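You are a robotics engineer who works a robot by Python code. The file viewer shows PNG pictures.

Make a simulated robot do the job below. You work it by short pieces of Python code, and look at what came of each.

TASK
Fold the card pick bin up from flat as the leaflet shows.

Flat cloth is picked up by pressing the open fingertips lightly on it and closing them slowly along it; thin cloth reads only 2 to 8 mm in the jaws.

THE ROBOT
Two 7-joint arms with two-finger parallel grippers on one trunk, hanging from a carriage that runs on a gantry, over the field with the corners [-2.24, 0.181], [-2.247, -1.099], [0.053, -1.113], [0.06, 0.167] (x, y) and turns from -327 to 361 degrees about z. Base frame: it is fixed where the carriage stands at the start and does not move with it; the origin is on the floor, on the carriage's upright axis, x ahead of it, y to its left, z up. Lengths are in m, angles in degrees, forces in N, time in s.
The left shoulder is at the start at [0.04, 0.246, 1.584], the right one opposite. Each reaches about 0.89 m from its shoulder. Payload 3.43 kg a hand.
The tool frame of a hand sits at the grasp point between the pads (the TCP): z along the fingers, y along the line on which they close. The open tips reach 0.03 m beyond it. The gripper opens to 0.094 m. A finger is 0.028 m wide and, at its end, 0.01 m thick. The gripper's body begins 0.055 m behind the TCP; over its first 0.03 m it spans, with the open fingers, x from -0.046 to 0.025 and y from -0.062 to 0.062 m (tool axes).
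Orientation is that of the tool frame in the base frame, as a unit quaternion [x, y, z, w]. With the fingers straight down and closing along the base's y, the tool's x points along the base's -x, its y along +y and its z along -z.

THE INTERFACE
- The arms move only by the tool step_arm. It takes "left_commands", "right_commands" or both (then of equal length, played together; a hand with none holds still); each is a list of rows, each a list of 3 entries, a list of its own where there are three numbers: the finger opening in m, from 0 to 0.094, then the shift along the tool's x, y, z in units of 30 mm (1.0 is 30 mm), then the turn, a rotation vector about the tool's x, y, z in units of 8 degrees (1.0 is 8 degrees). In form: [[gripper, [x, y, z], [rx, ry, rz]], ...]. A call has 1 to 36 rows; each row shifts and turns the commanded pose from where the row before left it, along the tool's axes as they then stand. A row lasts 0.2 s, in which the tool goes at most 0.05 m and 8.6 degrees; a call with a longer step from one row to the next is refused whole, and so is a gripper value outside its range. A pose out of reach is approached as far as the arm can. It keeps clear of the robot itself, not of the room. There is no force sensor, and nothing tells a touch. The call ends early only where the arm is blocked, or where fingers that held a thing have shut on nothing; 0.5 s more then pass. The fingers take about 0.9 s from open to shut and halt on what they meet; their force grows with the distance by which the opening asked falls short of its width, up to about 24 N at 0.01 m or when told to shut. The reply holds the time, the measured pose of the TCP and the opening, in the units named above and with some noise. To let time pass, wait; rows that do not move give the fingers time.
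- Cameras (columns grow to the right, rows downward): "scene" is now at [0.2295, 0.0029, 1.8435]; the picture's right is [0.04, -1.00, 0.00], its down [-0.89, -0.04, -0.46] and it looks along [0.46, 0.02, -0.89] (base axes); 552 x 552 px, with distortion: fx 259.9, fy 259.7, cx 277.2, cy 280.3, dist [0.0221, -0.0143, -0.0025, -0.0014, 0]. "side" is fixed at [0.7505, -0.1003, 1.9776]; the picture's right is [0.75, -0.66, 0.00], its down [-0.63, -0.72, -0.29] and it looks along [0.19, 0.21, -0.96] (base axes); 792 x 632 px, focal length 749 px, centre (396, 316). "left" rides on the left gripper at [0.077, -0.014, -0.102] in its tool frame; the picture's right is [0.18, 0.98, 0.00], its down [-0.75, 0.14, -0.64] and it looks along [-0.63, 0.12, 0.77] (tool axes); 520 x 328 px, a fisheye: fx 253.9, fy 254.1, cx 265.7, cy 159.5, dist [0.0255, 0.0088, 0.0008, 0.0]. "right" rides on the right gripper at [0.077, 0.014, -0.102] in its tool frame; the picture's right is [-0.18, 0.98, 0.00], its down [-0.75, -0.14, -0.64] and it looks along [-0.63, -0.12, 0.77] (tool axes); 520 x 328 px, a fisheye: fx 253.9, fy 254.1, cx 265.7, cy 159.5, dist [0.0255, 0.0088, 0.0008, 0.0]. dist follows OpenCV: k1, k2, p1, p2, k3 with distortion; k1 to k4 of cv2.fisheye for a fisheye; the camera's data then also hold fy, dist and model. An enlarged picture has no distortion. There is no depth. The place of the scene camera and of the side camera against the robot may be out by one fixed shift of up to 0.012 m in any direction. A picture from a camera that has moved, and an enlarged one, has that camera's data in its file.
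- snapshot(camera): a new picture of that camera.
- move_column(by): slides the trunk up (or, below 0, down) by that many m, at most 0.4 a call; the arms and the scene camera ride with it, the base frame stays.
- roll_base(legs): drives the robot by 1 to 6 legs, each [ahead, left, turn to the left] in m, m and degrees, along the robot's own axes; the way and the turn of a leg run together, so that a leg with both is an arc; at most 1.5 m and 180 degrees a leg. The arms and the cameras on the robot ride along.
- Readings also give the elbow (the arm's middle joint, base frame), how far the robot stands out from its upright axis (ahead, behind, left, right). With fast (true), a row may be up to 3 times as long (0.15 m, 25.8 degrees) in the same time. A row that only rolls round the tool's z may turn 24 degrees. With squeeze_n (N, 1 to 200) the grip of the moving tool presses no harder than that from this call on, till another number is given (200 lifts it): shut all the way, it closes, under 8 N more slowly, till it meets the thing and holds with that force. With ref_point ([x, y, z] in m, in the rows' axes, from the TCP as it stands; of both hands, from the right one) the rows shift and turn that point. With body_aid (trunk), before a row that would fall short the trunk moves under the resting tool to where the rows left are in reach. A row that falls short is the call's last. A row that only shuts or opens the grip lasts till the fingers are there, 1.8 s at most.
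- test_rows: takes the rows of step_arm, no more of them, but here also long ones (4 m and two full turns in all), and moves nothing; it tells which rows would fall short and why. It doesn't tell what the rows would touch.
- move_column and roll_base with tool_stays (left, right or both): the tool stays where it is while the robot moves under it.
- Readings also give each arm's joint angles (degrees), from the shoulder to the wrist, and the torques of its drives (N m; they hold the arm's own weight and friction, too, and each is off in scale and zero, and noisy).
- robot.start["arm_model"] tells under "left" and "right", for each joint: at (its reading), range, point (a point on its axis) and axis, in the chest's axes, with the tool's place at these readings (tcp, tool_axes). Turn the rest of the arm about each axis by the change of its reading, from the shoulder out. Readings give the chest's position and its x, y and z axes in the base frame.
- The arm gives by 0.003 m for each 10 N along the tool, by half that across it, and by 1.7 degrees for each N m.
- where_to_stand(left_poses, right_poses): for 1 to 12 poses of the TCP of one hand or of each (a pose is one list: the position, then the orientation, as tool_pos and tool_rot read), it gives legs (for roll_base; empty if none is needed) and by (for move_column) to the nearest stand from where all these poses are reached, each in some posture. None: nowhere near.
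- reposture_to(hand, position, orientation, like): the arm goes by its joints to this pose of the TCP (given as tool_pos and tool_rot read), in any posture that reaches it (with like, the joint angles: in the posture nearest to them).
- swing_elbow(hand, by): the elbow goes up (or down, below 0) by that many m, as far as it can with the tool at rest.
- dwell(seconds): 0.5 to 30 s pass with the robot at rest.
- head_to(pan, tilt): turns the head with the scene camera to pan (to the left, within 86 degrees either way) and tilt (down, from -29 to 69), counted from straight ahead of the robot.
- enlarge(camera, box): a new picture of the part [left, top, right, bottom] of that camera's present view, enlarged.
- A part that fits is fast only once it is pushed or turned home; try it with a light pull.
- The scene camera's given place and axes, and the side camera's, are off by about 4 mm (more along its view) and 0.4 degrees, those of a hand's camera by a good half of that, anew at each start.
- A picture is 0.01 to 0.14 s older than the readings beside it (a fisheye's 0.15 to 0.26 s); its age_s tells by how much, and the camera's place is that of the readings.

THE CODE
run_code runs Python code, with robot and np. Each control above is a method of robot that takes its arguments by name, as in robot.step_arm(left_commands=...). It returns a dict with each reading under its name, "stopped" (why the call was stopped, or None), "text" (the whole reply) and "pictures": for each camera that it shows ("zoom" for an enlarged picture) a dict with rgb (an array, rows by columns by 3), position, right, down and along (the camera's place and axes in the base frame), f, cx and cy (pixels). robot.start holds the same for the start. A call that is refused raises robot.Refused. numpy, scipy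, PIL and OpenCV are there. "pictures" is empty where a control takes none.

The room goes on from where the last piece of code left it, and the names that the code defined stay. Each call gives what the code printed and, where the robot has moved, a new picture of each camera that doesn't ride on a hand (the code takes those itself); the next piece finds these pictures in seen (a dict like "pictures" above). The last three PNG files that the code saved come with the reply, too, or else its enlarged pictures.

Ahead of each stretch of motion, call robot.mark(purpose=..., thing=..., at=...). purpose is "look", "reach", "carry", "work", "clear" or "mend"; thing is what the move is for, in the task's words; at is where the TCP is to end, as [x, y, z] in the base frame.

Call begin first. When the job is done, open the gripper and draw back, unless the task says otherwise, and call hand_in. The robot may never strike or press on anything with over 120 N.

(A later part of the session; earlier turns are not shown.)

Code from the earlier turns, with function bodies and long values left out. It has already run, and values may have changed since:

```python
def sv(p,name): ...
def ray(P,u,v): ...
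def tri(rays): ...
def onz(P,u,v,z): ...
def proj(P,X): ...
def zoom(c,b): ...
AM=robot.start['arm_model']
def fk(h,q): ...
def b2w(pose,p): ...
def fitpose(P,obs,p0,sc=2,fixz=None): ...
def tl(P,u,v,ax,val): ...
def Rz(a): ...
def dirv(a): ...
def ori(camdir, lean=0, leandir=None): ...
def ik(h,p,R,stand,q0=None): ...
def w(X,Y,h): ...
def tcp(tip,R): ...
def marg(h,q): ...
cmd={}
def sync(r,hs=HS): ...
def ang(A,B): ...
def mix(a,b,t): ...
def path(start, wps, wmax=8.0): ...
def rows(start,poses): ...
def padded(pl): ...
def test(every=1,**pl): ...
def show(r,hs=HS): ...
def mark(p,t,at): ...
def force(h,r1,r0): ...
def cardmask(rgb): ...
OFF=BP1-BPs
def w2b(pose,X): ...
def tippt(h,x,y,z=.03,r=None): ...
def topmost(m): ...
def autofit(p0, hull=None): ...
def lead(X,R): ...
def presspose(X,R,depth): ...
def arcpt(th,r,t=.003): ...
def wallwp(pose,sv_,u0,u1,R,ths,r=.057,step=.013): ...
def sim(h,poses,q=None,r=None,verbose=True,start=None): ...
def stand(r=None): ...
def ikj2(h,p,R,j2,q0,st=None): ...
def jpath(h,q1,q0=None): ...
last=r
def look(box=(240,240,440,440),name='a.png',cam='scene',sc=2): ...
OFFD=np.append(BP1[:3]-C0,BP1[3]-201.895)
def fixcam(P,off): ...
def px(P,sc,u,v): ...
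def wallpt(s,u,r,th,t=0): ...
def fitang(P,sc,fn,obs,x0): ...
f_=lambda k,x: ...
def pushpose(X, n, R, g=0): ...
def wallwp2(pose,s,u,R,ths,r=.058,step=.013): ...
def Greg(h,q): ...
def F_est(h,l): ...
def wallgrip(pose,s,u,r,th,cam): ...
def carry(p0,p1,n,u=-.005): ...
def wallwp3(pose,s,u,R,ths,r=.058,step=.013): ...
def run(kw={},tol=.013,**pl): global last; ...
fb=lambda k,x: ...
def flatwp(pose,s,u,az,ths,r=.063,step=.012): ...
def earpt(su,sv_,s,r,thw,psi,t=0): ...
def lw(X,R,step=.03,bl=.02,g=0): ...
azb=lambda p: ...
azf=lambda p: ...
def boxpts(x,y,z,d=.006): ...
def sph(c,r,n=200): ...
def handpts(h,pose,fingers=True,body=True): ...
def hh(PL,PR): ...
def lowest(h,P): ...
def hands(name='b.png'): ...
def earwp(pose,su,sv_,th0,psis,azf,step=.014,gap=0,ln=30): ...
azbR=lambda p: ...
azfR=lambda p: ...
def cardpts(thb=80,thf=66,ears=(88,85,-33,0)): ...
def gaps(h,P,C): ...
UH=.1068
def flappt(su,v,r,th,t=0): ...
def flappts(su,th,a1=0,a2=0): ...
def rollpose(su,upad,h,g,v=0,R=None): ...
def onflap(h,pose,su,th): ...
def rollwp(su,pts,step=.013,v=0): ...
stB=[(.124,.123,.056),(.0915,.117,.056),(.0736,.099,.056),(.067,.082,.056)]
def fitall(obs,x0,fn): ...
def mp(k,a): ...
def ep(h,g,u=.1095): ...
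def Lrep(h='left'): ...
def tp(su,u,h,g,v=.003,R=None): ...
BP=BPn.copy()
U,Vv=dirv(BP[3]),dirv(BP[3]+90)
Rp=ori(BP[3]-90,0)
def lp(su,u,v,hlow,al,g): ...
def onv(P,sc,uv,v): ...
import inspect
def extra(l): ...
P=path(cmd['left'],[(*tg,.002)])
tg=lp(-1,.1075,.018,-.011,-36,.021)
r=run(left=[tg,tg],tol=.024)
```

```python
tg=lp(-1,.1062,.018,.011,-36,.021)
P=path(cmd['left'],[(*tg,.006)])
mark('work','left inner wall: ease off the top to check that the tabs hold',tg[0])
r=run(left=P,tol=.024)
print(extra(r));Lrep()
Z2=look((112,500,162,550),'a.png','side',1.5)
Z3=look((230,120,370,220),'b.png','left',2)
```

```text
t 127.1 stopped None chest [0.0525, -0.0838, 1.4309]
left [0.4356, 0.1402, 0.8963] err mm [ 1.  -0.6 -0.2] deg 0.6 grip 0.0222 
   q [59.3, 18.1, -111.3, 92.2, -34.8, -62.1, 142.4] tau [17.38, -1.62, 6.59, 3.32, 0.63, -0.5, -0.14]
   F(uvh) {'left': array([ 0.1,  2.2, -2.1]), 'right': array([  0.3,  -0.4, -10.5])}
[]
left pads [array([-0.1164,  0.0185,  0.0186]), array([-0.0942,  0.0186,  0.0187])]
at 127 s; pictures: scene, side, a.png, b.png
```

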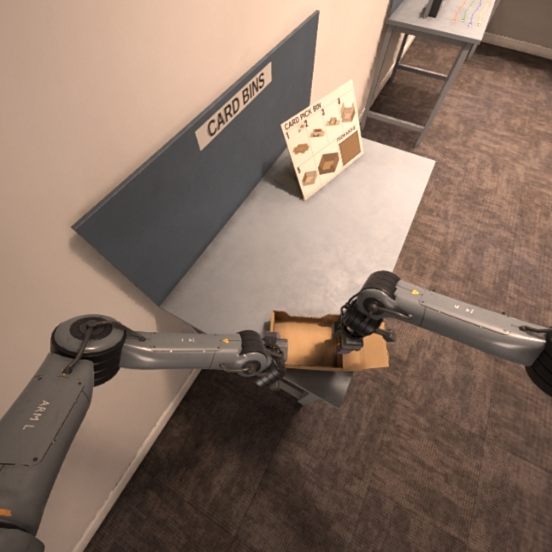

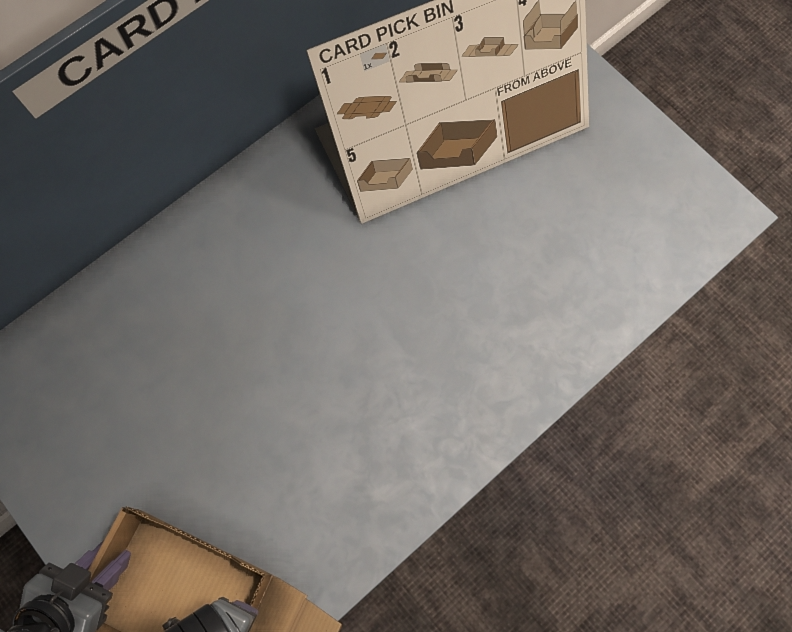

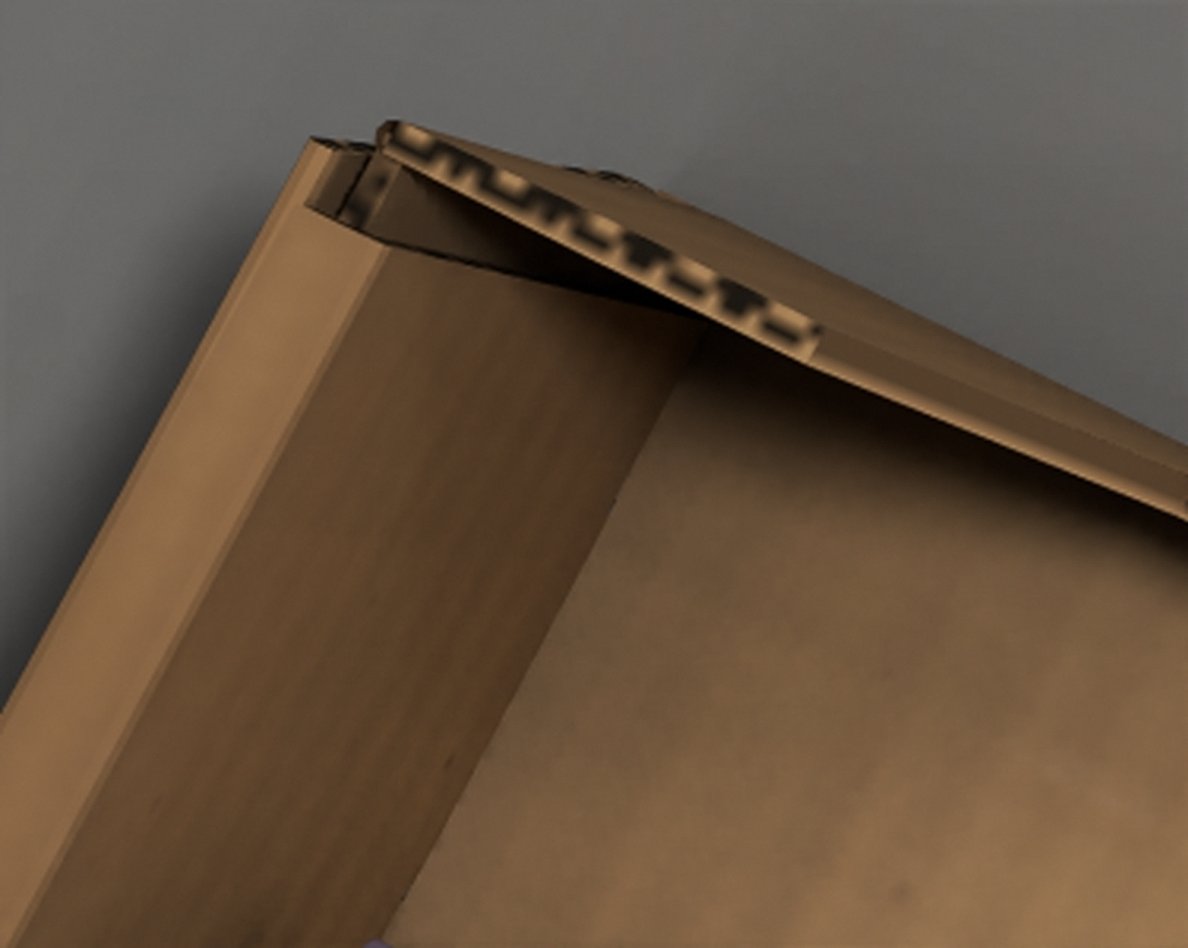

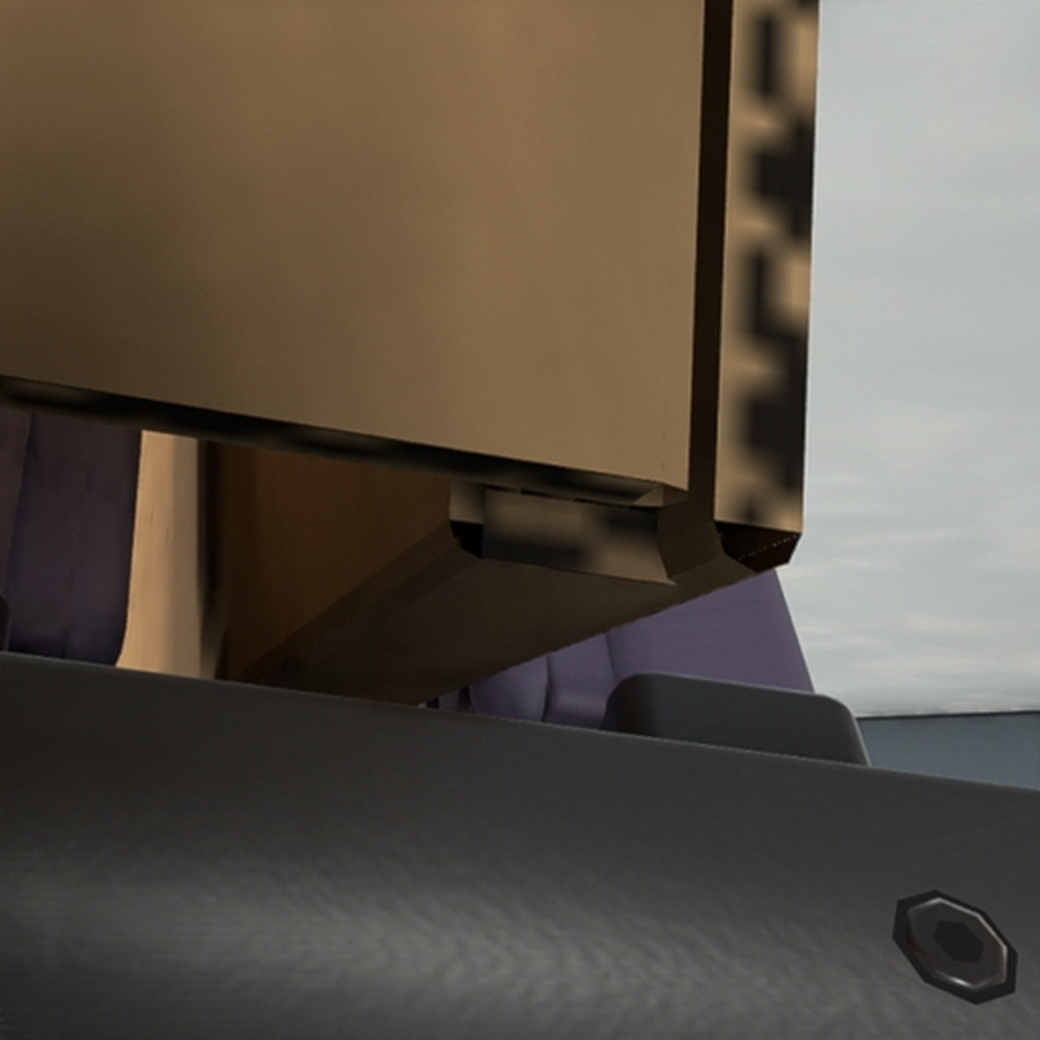

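```python
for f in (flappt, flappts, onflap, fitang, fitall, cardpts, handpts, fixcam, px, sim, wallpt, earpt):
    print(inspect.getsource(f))
Z=look((300,285,410,395),'a.png','scene',1.5)
Z2=look((200,520,350,632),'b.png','side',1.5)
Zs=fixcam(Z,OFF);Zd=fixcam(Z2,OFFD)
for th in (36,40,44):
    print(th,[ (np.array(px(Zs,b2w(BP,flappt(1,v,r,th,0)) if np.linalg.norm(flappt(1,v,r,th,0))<.5 else flappt(1,v,r,th,0)))*1.5).round() for v,r in ((-.0765,.0743),(-.0705,.150))])
```

```text
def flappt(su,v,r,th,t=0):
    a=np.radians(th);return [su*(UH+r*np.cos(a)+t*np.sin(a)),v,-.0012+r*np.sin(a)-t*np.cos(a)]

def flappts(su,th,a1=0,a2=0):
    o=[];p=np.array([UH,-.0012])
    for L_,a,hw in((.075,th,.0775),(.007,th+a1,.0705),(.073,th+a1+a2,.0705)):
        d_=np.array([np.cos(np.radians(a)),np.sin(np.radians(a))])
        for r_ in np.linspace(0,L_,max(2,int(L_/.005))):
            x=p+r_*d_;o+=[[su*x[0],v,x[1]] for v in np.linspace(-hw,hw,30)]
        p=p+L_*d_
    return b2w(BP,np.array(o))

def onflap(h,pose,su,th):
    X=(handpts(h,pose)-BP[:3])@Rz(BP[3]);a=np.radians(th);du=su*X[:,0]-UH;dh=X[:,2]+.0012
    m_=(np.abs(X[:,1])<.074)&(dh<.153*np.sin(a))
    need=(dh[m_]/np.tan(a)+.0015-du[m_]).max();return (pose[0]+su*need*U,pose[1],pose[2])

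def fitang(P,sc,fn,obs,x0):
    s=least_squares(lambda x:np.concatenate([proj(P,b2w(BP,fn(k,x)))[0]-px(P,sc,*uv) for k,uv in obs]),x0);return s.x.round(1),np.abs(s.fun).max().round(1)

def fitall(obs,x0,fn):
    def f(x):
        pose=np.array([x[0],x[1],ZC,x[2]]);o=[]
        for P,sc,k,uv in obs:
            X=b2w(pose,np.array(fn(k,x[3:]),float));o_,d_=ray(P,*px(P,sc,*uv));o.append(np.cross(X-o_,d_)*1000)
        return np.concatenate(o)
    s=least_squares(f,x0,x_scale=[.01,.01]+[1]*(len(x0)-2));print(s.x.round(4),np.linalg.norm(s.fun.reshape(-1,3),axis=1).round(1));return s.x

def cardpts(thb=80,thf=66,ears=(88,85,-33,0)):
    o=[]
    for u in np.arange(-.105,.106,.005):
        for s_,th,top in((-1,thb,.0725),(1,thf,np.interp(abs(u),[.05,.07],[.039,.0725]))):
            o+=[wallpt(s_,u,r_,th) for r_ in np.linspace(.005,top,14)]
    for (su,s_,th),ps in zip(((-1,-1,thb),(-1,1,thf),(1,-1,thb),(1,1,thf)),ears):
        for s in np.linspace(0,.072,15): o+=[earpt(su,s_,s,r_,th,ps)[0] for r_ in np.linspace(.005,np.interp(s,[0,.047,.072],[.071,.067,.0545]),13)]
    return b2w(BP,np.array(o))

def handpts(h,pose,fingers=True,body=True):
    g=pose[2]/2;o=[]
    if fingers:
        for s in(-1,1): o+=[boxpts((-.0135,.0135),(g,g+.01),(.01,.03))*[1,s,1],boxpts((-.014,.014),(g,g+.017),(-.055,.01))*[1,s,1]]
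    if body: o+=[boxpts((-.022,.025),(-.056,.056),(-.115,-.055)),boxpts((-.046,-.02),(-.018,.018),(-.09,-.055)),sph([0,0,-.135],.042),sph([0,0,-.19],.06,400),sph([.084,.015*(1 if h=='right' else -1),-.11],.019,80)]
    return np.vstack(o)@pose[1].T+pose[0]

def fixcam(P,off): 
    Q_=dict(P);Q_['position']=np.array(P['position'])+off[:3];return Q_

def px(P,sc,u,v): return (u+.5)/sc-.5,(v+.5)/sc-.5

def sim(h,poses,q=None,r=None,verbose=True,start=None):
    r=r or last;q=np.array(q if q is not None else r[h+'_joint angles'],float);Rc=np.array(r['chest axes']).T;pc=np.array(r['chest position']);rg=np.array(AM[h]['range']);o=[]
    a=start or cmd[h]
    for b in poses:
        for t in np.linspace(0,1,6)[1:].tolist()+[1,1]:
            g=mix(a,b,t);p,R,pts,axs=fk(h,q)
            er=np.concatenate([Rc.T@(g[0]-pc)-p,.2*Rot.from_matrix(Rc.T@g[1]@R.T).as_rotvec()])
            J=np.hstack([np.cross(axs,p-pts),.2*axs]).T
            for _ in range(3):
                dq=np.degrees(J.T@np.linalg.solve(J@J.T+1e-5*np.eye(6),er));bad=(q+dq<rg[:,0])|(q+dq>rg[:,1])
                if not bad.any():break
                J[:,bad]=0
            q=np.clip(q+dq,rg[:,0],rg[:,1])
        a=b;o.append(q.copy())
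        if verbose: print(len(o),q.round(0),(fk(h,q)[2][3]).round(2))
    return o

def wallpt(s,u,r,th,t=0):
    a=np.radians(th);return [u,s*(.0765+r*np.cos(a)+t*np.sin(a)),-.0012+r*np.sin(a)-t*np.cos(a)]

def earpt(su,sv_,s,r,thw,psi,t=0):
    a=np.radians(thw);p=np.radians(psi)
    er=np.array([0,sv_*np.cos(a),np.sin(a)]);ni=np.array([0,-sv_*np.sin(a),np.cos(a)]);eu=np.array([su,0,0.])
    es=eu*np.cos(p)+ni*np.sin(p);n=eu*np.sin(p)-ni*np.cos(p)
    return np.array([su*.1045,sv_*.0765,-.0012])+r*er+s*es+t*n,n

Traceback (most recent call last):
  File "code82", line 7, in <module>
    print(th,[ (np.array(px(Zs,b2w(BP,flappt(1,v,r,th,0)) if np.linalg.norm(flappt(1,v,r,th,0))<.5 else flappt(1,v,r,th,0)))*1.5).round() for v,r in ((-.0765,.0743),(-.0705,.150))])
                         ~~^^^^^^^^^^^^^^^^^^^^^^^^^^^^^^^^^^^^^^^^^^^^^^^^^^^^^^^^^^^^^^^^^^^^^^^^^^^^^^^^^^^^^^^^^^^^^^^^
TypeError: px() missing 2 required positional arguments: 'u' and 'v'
at 127 s; pictures: a.png, b.png
```

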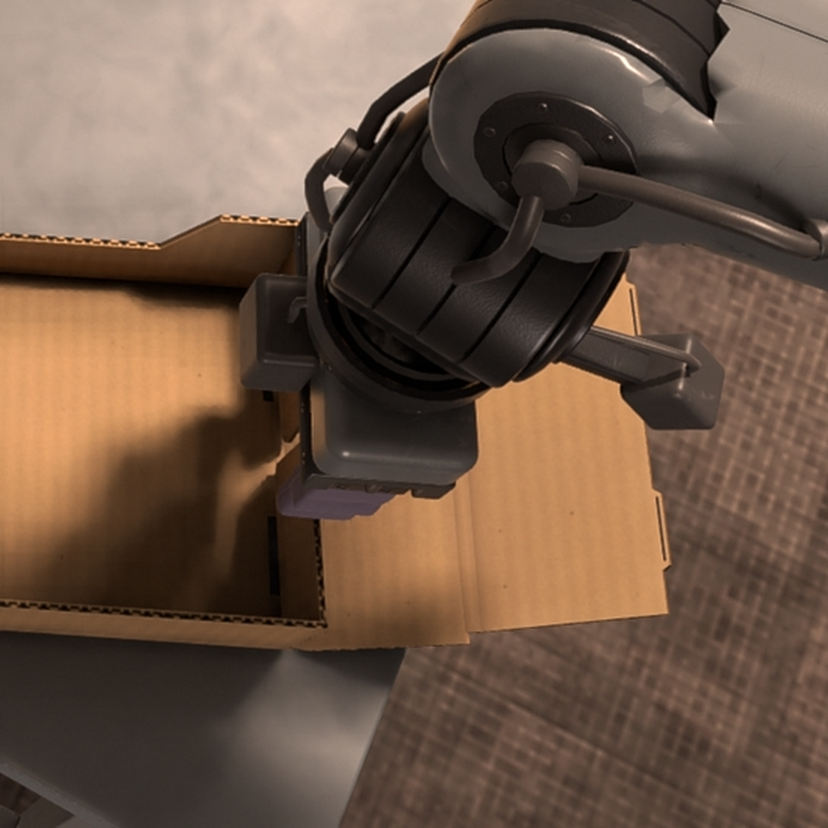

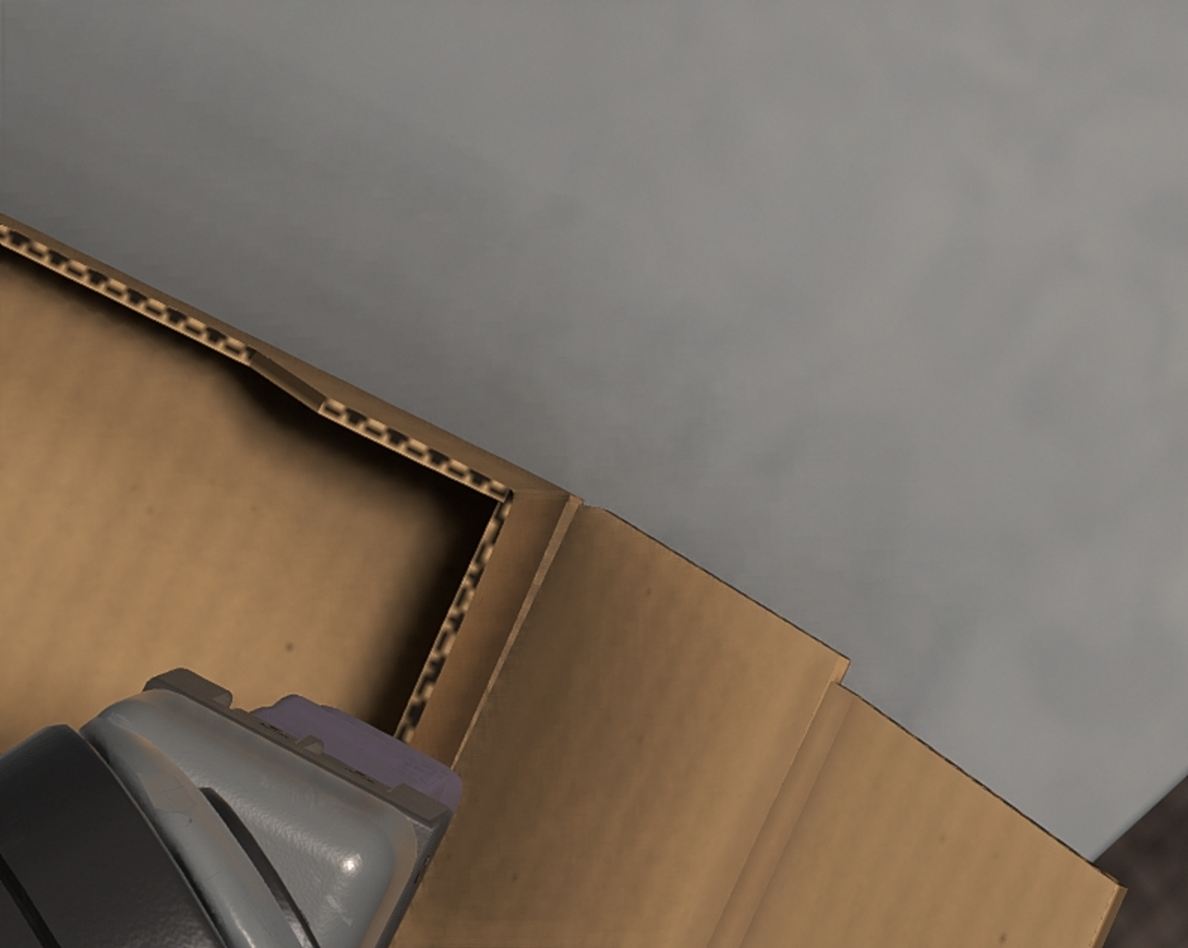

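```python
def onvv(P,sc,uv,v):
    o,d=ray(P,*px(P,sc,*uv));o=w2b(BP,o);d=Rz(BP[3]).T@d;return o+d*(v-o[1])/d[1]
for P_,uv,v in ((Zs,(668,612),-.0705),(Zs,(468,644),-.0775),(Zs,(670,565),-.055),(Zd,(1127,888),.0705),(Zd,(850,660),.0775)):
    X=onvv(P_,1.5,uv,v);print(X.round(4),np.degrees(np.arctan2(X[2],X[0]-UH)).round(1),np.hypot(X[2],X[0]-UH).round(4))
x=fitall([(Zs,1.5,(-.0705,1),(668,612)),(Zs,1.5,(-.0775,0),(468,644)),(Zd,1.5,(.0705,1),(1120,886)),(Zd,1.5,(.0775,0),(848,660))],[BP[0],BP[1],BP[3],42,.152,.075],lambda k,x:flappt(1,k[0],x[1] if k[1] else x[2],x[0]))
print(BP,UH,Rp, stB)
```

```text
[ 0.228  -0.0705  0.0844] 34.9 0.1477
[ 0.1691 -0.0775  0.0322] 27.3 0.0702
[ 0.2281 -0.055   0.092 ] 37.2 0.1522
[0.2268 0.0705 0.1163] 44.1 0.1671
[0.1685 0.0775 0.062 ] 45.1 0.0874
[  0.4819   0.0381 294.3381  41.3278   0.1474   0.0699] [0.4 0.2 0.2 0.1]
[  0.4791   0.0443   0.8533 294.9728] 0.1068 [[-0.9065 -0.4222  0.    ]
 [-0.4222  0.9065  0.    ]
 [ 0.      0.     -1.    ]] [(0.124, 0.123, 0.056), (0.0915, 0.117, 0.056), (0.0736, 0.099, 0.056), (0.067, 0.082, 0.056)]
at 127 s; pictures: none, as the robot has not moved
```

```python
Z=look((260,295,370,405),'a.png','scene',2.5)
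Z2=look((110,490,290,632),'b.png','side',2)
Zs2=fixcam(Z,OFF);Zd2=fixcam(Z2,OFFD)
def onh(P,sc,uv,h):
    o,d=ray(P,*px(P,sc,*uv));o=w2b(BP,o);d=Rz(BP[3]).T@d;return (o+d*(h-o[2])/d[2]).round(4)
print(onh(Zd,1.5,(583,500),0),onh(Zd,1.5,(605,510),0),onh(Zd,1.5,(513,491),.0725))
print(onh(Zs,1.5,(267,517),0),onh(Zs,1.5,(270,594),0),onh(Zs,1.5,(327,626),.0725))
```

```text
[0.1087 0.0759 0.    ] [0.113  0.0759 0.    ] [0.1064 0.0799 0.0725]
[ 0.0995 -0.0258  0.    ] [ 0.0993 -0.057   0.    ] [ 0.1049 -0.0805  0.0725]
at 127 s; pictures: a.png, b.png
```

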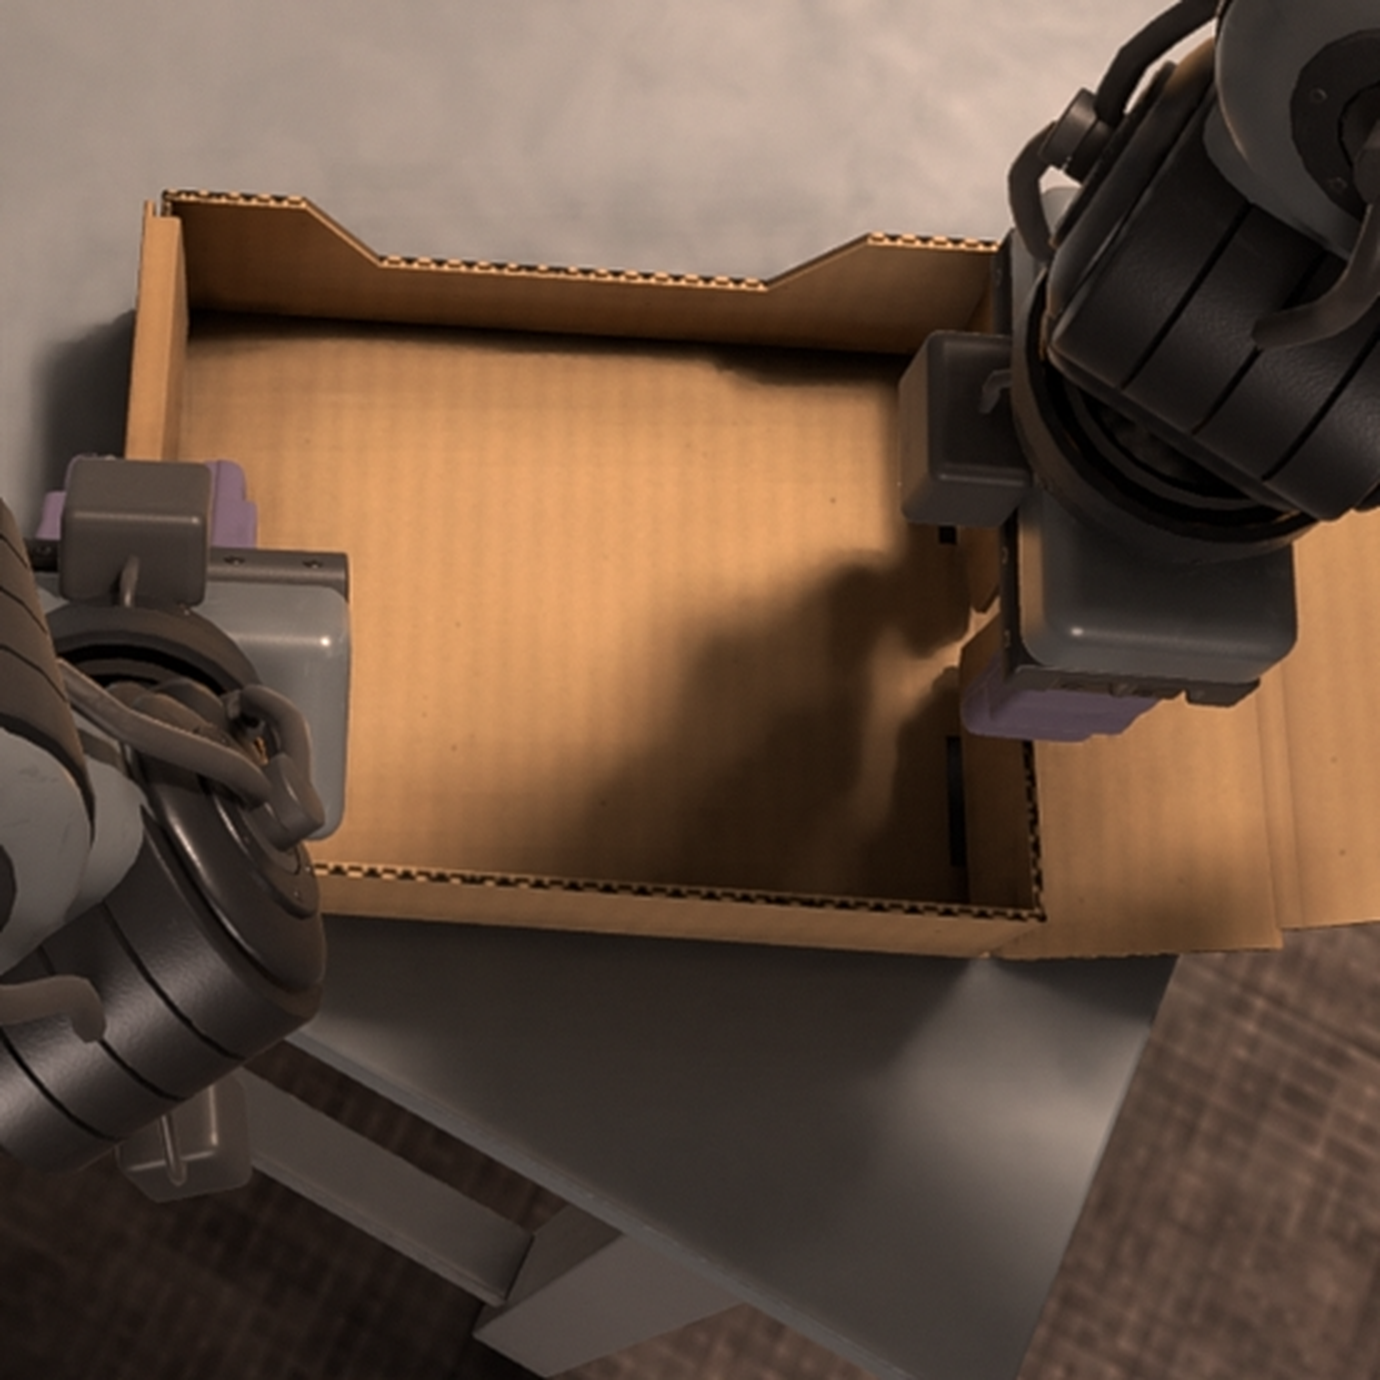

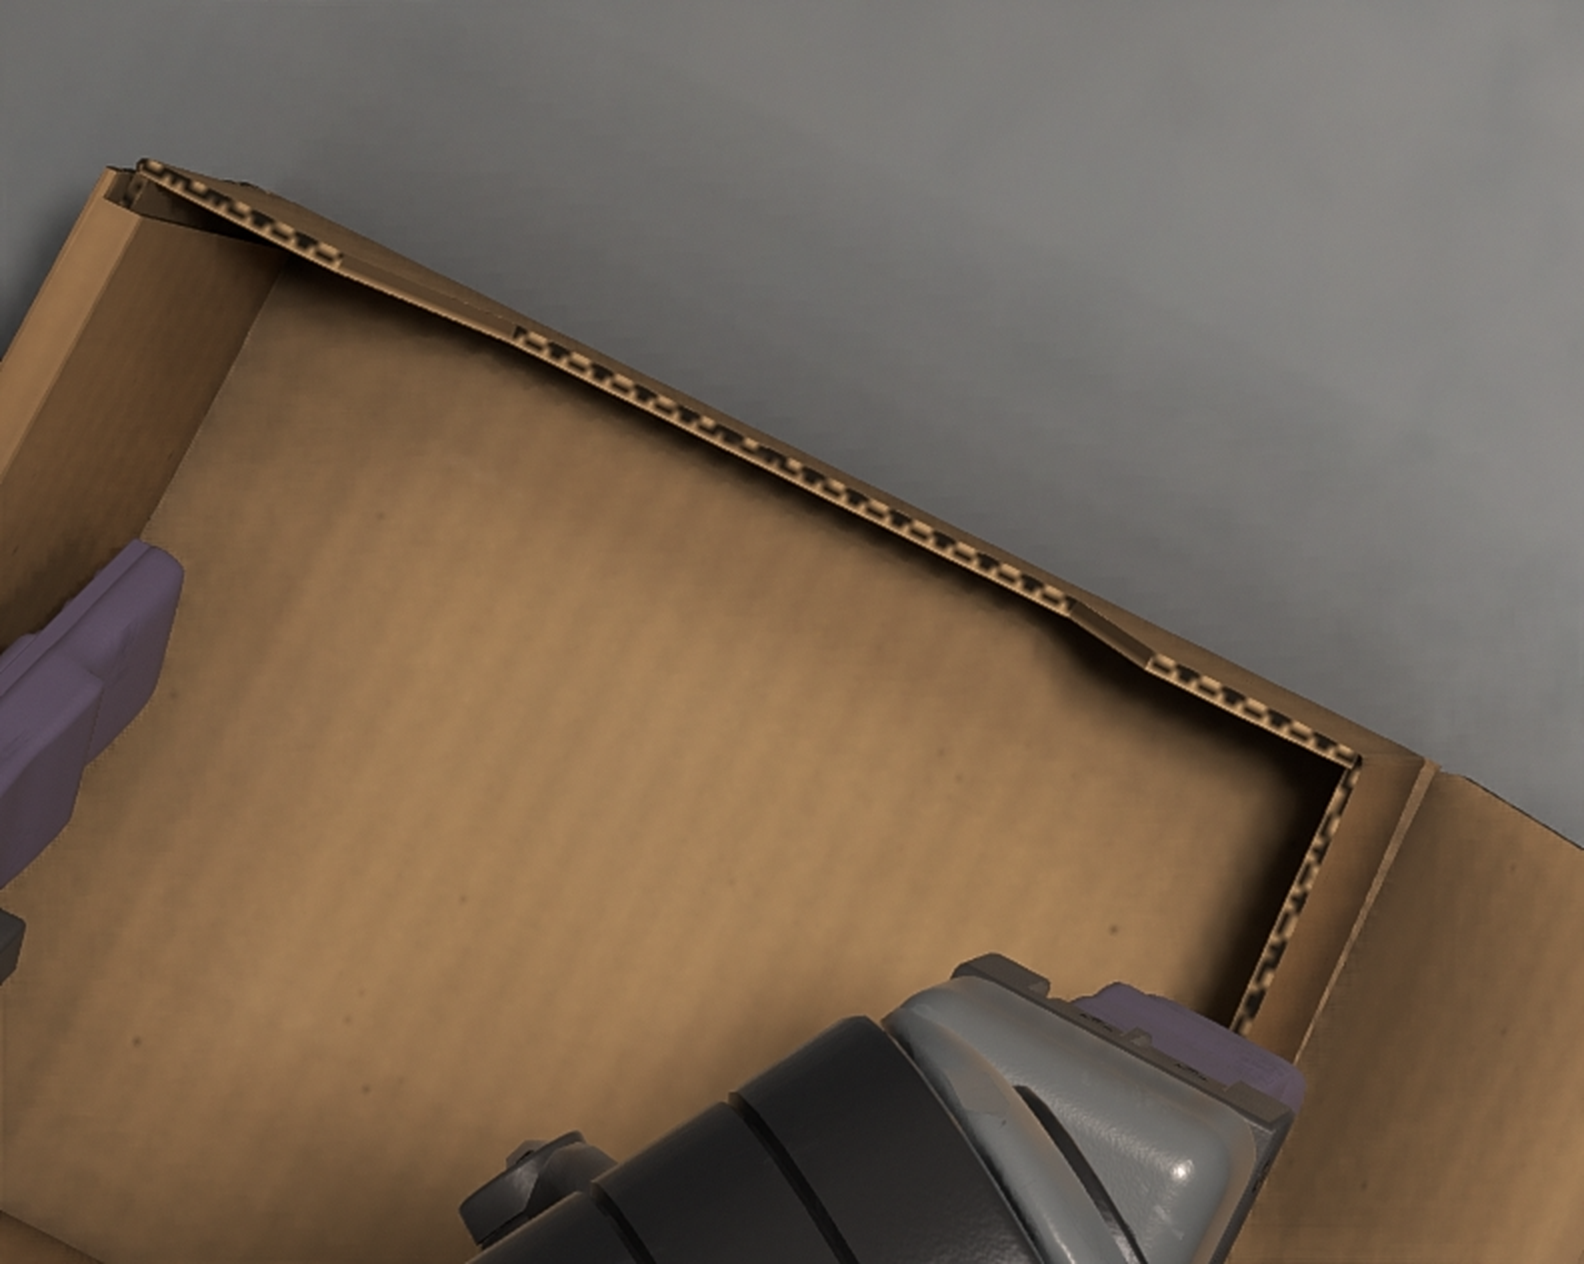

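```python
print(onh(Zd2,2,(138,160),.0725),onh(Zd2,2,(1362,757),.0725),onh(Zs2,2.5,(162,190),.0725),onh(Zs2,2.5,(1045,920),.0725))
R0=cmd['right'][1]
def Rm(t): return ori(BP[3]-2-88*t,0)
arc=[(.228,.087,.056),(.207,.102,.056),(.183,.114,.056),(.157,.121,.056)]
reach=[(*tp(1,.115,.115,.056,0,Rm(.12)),.02,.025),(*tp(1,.275,.135,.056,0,Rm(.88)),.025,.03),(*rollpose(1,.253,.073,.056),.018,0)]
PR1=path(cmd['right'],reach,wmax=8.3)
PR2=path(PR1[-1],rollwp(1,arc,step=.018)+rollwp(1,stB))
test(right=PR1+PR2)
C=flappts(1,42)+.004*U
gaps('right',PR1,C)
LP=lp(-1,.1072,.018,.002,-36,0)
hh([LP],PR1+PR2)
PR3=path(PR2[-1],[(*lp(1,.0685+.023,.004,.052,-10,.046),.012,.006),(*lp(1,.073+.0205,.008,.04,-19,.041),.012,.006),(*lp(1,.079+.017,.013,.028,-28,.034),.012,.006),(*lp(1,.1045,.018,.014,-36,.02),.012,0)])
o=sim('right',PR1+PR2+PR3)
hh([LP],PR3)
print(len(PR1),len(PR2),len(PR3),AM['right']['range'])
```

```text
[-0.1048  0.0819  0.0725] [0.1064 0.0798 0.0725] [-0.1038  0.0818  0.0725] [ 0.1047 -0.0808  0.0725]
29 rows: every row is in reach
right card gap [0.052 0.061 0.059 0.048 0.035 0.023 0.023 0.027 0.029 0.029 0.022 0.013 0.011 0.01 ]
hand gap 0.097 at row 29 of 29
1 [ 68.  35. -96.  95. -72. -19.  64.] [ 0.31 -0.42 -0.11]
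2 [ 69.  37. -95.  97. -75. -18.  69.] [ 0.31 -0.42 -0.1 ]
3 [ 70.  39. -93.  99. -77. -18.  76.] [ 0.3  -0.44 -0.1 ]
4 [ 70.  42. -92. 100. -77. -17.  82.] [ 0.3  -0.45 -0.09]
5 [ 69.  45. -91. 101. -77. -17.  87.] [ 0.29 -0.46 -0.09]
6 [ 69.  48. -90. 101. -77. -17.  93.] [ 0.28 -0.47 -0.09]
7 [ 69.  50. -89. 101. -77. -16.  98.] [ 0.26 -0.49 -0.09]
8 [ 68.  53. -88. 101. -77. -16. 104.] [ 0.25 -0.5  -0.08]
9 [ 68.  55. -87. 101. -77. -15. 109.] [ 0.24 -0.51 -0.08]
10 [ 67.  57. -87. 101. -77. -15. 114.] [ 0.23 -0.51 -0.08]
11 [ 66.  58. -86.  99. -75. -15. 119.] [ 0.23 -0.52 -0.08]
12 [ 64.  58. -87.  97. -73. -15. 121.] [ 0.23 -0.52 -0.09]
13 [ 63.  58. -87.  95. -71. -16. 122.] [ 0.23 -0.52 -0.09]
14 [ 61.  57. -88.  93. -69. -17. 124.] [ 0.23 -0.51 -0.1 ]
15 [ 62.  56. -87.  95. -70. -17. 126.] [ 0.23 -0.51 -0.1 ]
16 [ 63.  55. -87.  96. -72. -17. 129.] [ 0.24 -0.5  -0.1 ]
17 [ 63.  54. -86.  98. -74. -18. 132.] [ 0.24 -0.5  -0.1 ]
18 [ 64.  52. -86.  99. -76. -18. 135.] [ 0.25 -0.49 -0.1 ]
19 [ 65.  50. -86. 100. -77. -18. 138.] [ 0.26 -0.49 -0.1 ]
20 [ 65.  48. -86. 100. -79. -18. 140.] [ 0.27 -0.48 -0.1 ]
21 [ 66.  47. -86. 101. -79. -19. 142.] [ 0.27 -0.47 -0.1 ]
22 [ 66.  45. -86. 100. -80. -19. 144.] [ 0.28 -0.46 -0.1 ]
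23 [ 66.  43. -86. 100. -81. -19. 146.] [ 0.29 -0.46 -0.11]
24 [ 66.  41. -86. 100. -81. -20. 147.] [ 0.29 -0.45 -0.11]
25 [ 66.  40. -86.  99. -81. -20. 148.] [ 0.3  -0.44 -0.11]
26 [ 65.  38. -87.  98. -81. -21. 149.] [ 0.3  -0.43 -0.12]
27 [ 65.  36. -87.  96. -80. -21. 149.] [ 0.3  -0.42 -0.12]
28 [ 64.  35. -88.  95. -79. -22. 148.] [ 0.31 -0.41 -0.13]
29 [ 63.  34. -88.  93. -77. -23. 147.] [ 0.31 -0.41 -0.13]
30 [ 62.  35. -89.  95. -73. -28. 147.] [ 0.3  -0.41 -0.14]
31 [ 60.  36. -91.  97. -69. -33. 146.] [ 0.29 -0.42 -0.15]
32 [ 58.  38. -93. 100. -60. -41. 143.] [ 0.28 -0.43 -0.15]
33 [ 56.  40. -97. 103. -48. -50. 136.] [ 0.27 -0.44 -0.16]
34 [  56.   42. -104.  104.  -29.  -55.  126.] [ 0.26 -0.45 -0.16]
35 [  58.   42. -114.  104.  -11.  -58.  118.] [ 0.26 -0.45 -0.15]
hand gap 0.088 at row 3 of 6
14 15 6 [[-66.0, 170.0], [-23.0, 147.0], [-147.0, 147.0], [2.0, 144.0], [-84.0, 84.0], [-115.0, 115.0], [-172.0, 172.0]]
at 127 s; pictures: scene, side
```

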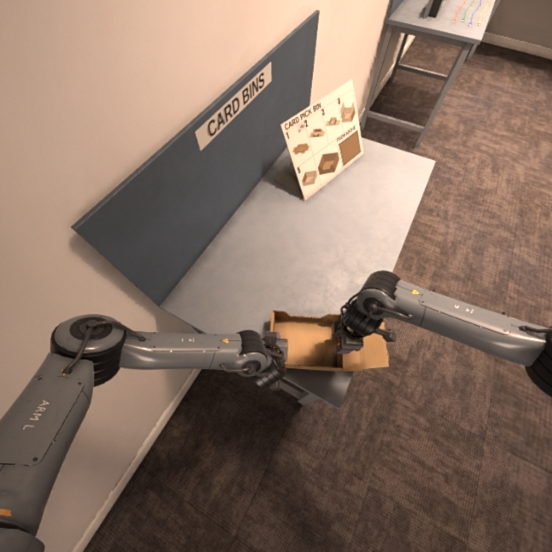

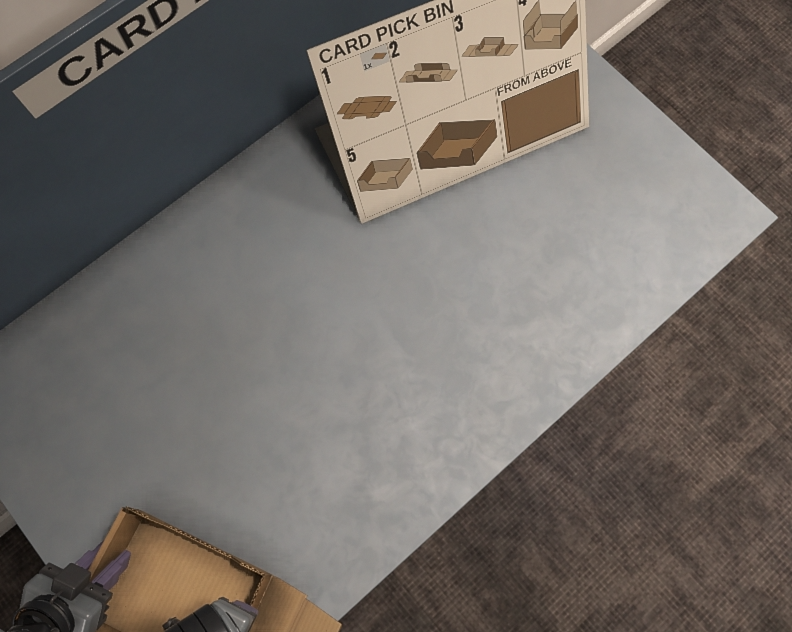

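```python
mark('reach','left side wall of the bin, to hold the bin',LP[0]+[0,0,.003])
r=run(left=[(*lp(-1,.1072,.018,.006,-36,.021)[:2],.021),(*LP[:2],.021),LP],kw=dict(squeeze_n=200))
Lrep()
mark('reach','right side flap',PR1[-1][0])
r=run(right=PR1)
Z=look((250,285,400,405),'a.png','scene',2.5)
Z2=look((110,490,350,632),'b.png','side',2)
Zs2=fixcam(Z,OFF);Zd2=fixcam(Z2,OFFD)
```

```text
t 128.2 stopped None chest [0.0524, -0.0833, 1.4312]
left [0.4353, 0.1411, 0.8943] err mm [ 1.1 -0.6  6.8] deg 1.02 grip 0.0134 
   q [59.0, 18.2, -110.9, 91.7, -34.9, -61.3, 141.9] tau [12.95, -0.49, 3.63, 0.91, 0.67, 0.58, -0.05]
   F(uvh) {'left': array([  2.7,   7. , -17.6]), 'right': array([ -0.6,  -0.2, -10.8])}
left pads [array([-0.1129,  0.0183,  0.0164]), array([-0.0995,  0.0184,  0.0165])]
t 131.5 stopped None chest [0.0521, -0.0834, 1.4314]
right [0.597, -0.2125, 0.9577] err mm [-0.7 -2.1  1.4] deg 0.31 grip 0.0573 
   q [67.3, 57.0, -96.6, 94.1, -65.0, -13.9, 125.7] tau [15.17, 3.13, 9.07, 1.67, -0.03, -0.06, 0.11]
   F(uvh) {'left': array([  1.9,   6.1, -17.8]), 'right': array([ 0. ,  0.3, -1.2])}
at 131 s; pictures: scene, side, a.png, b.png
```

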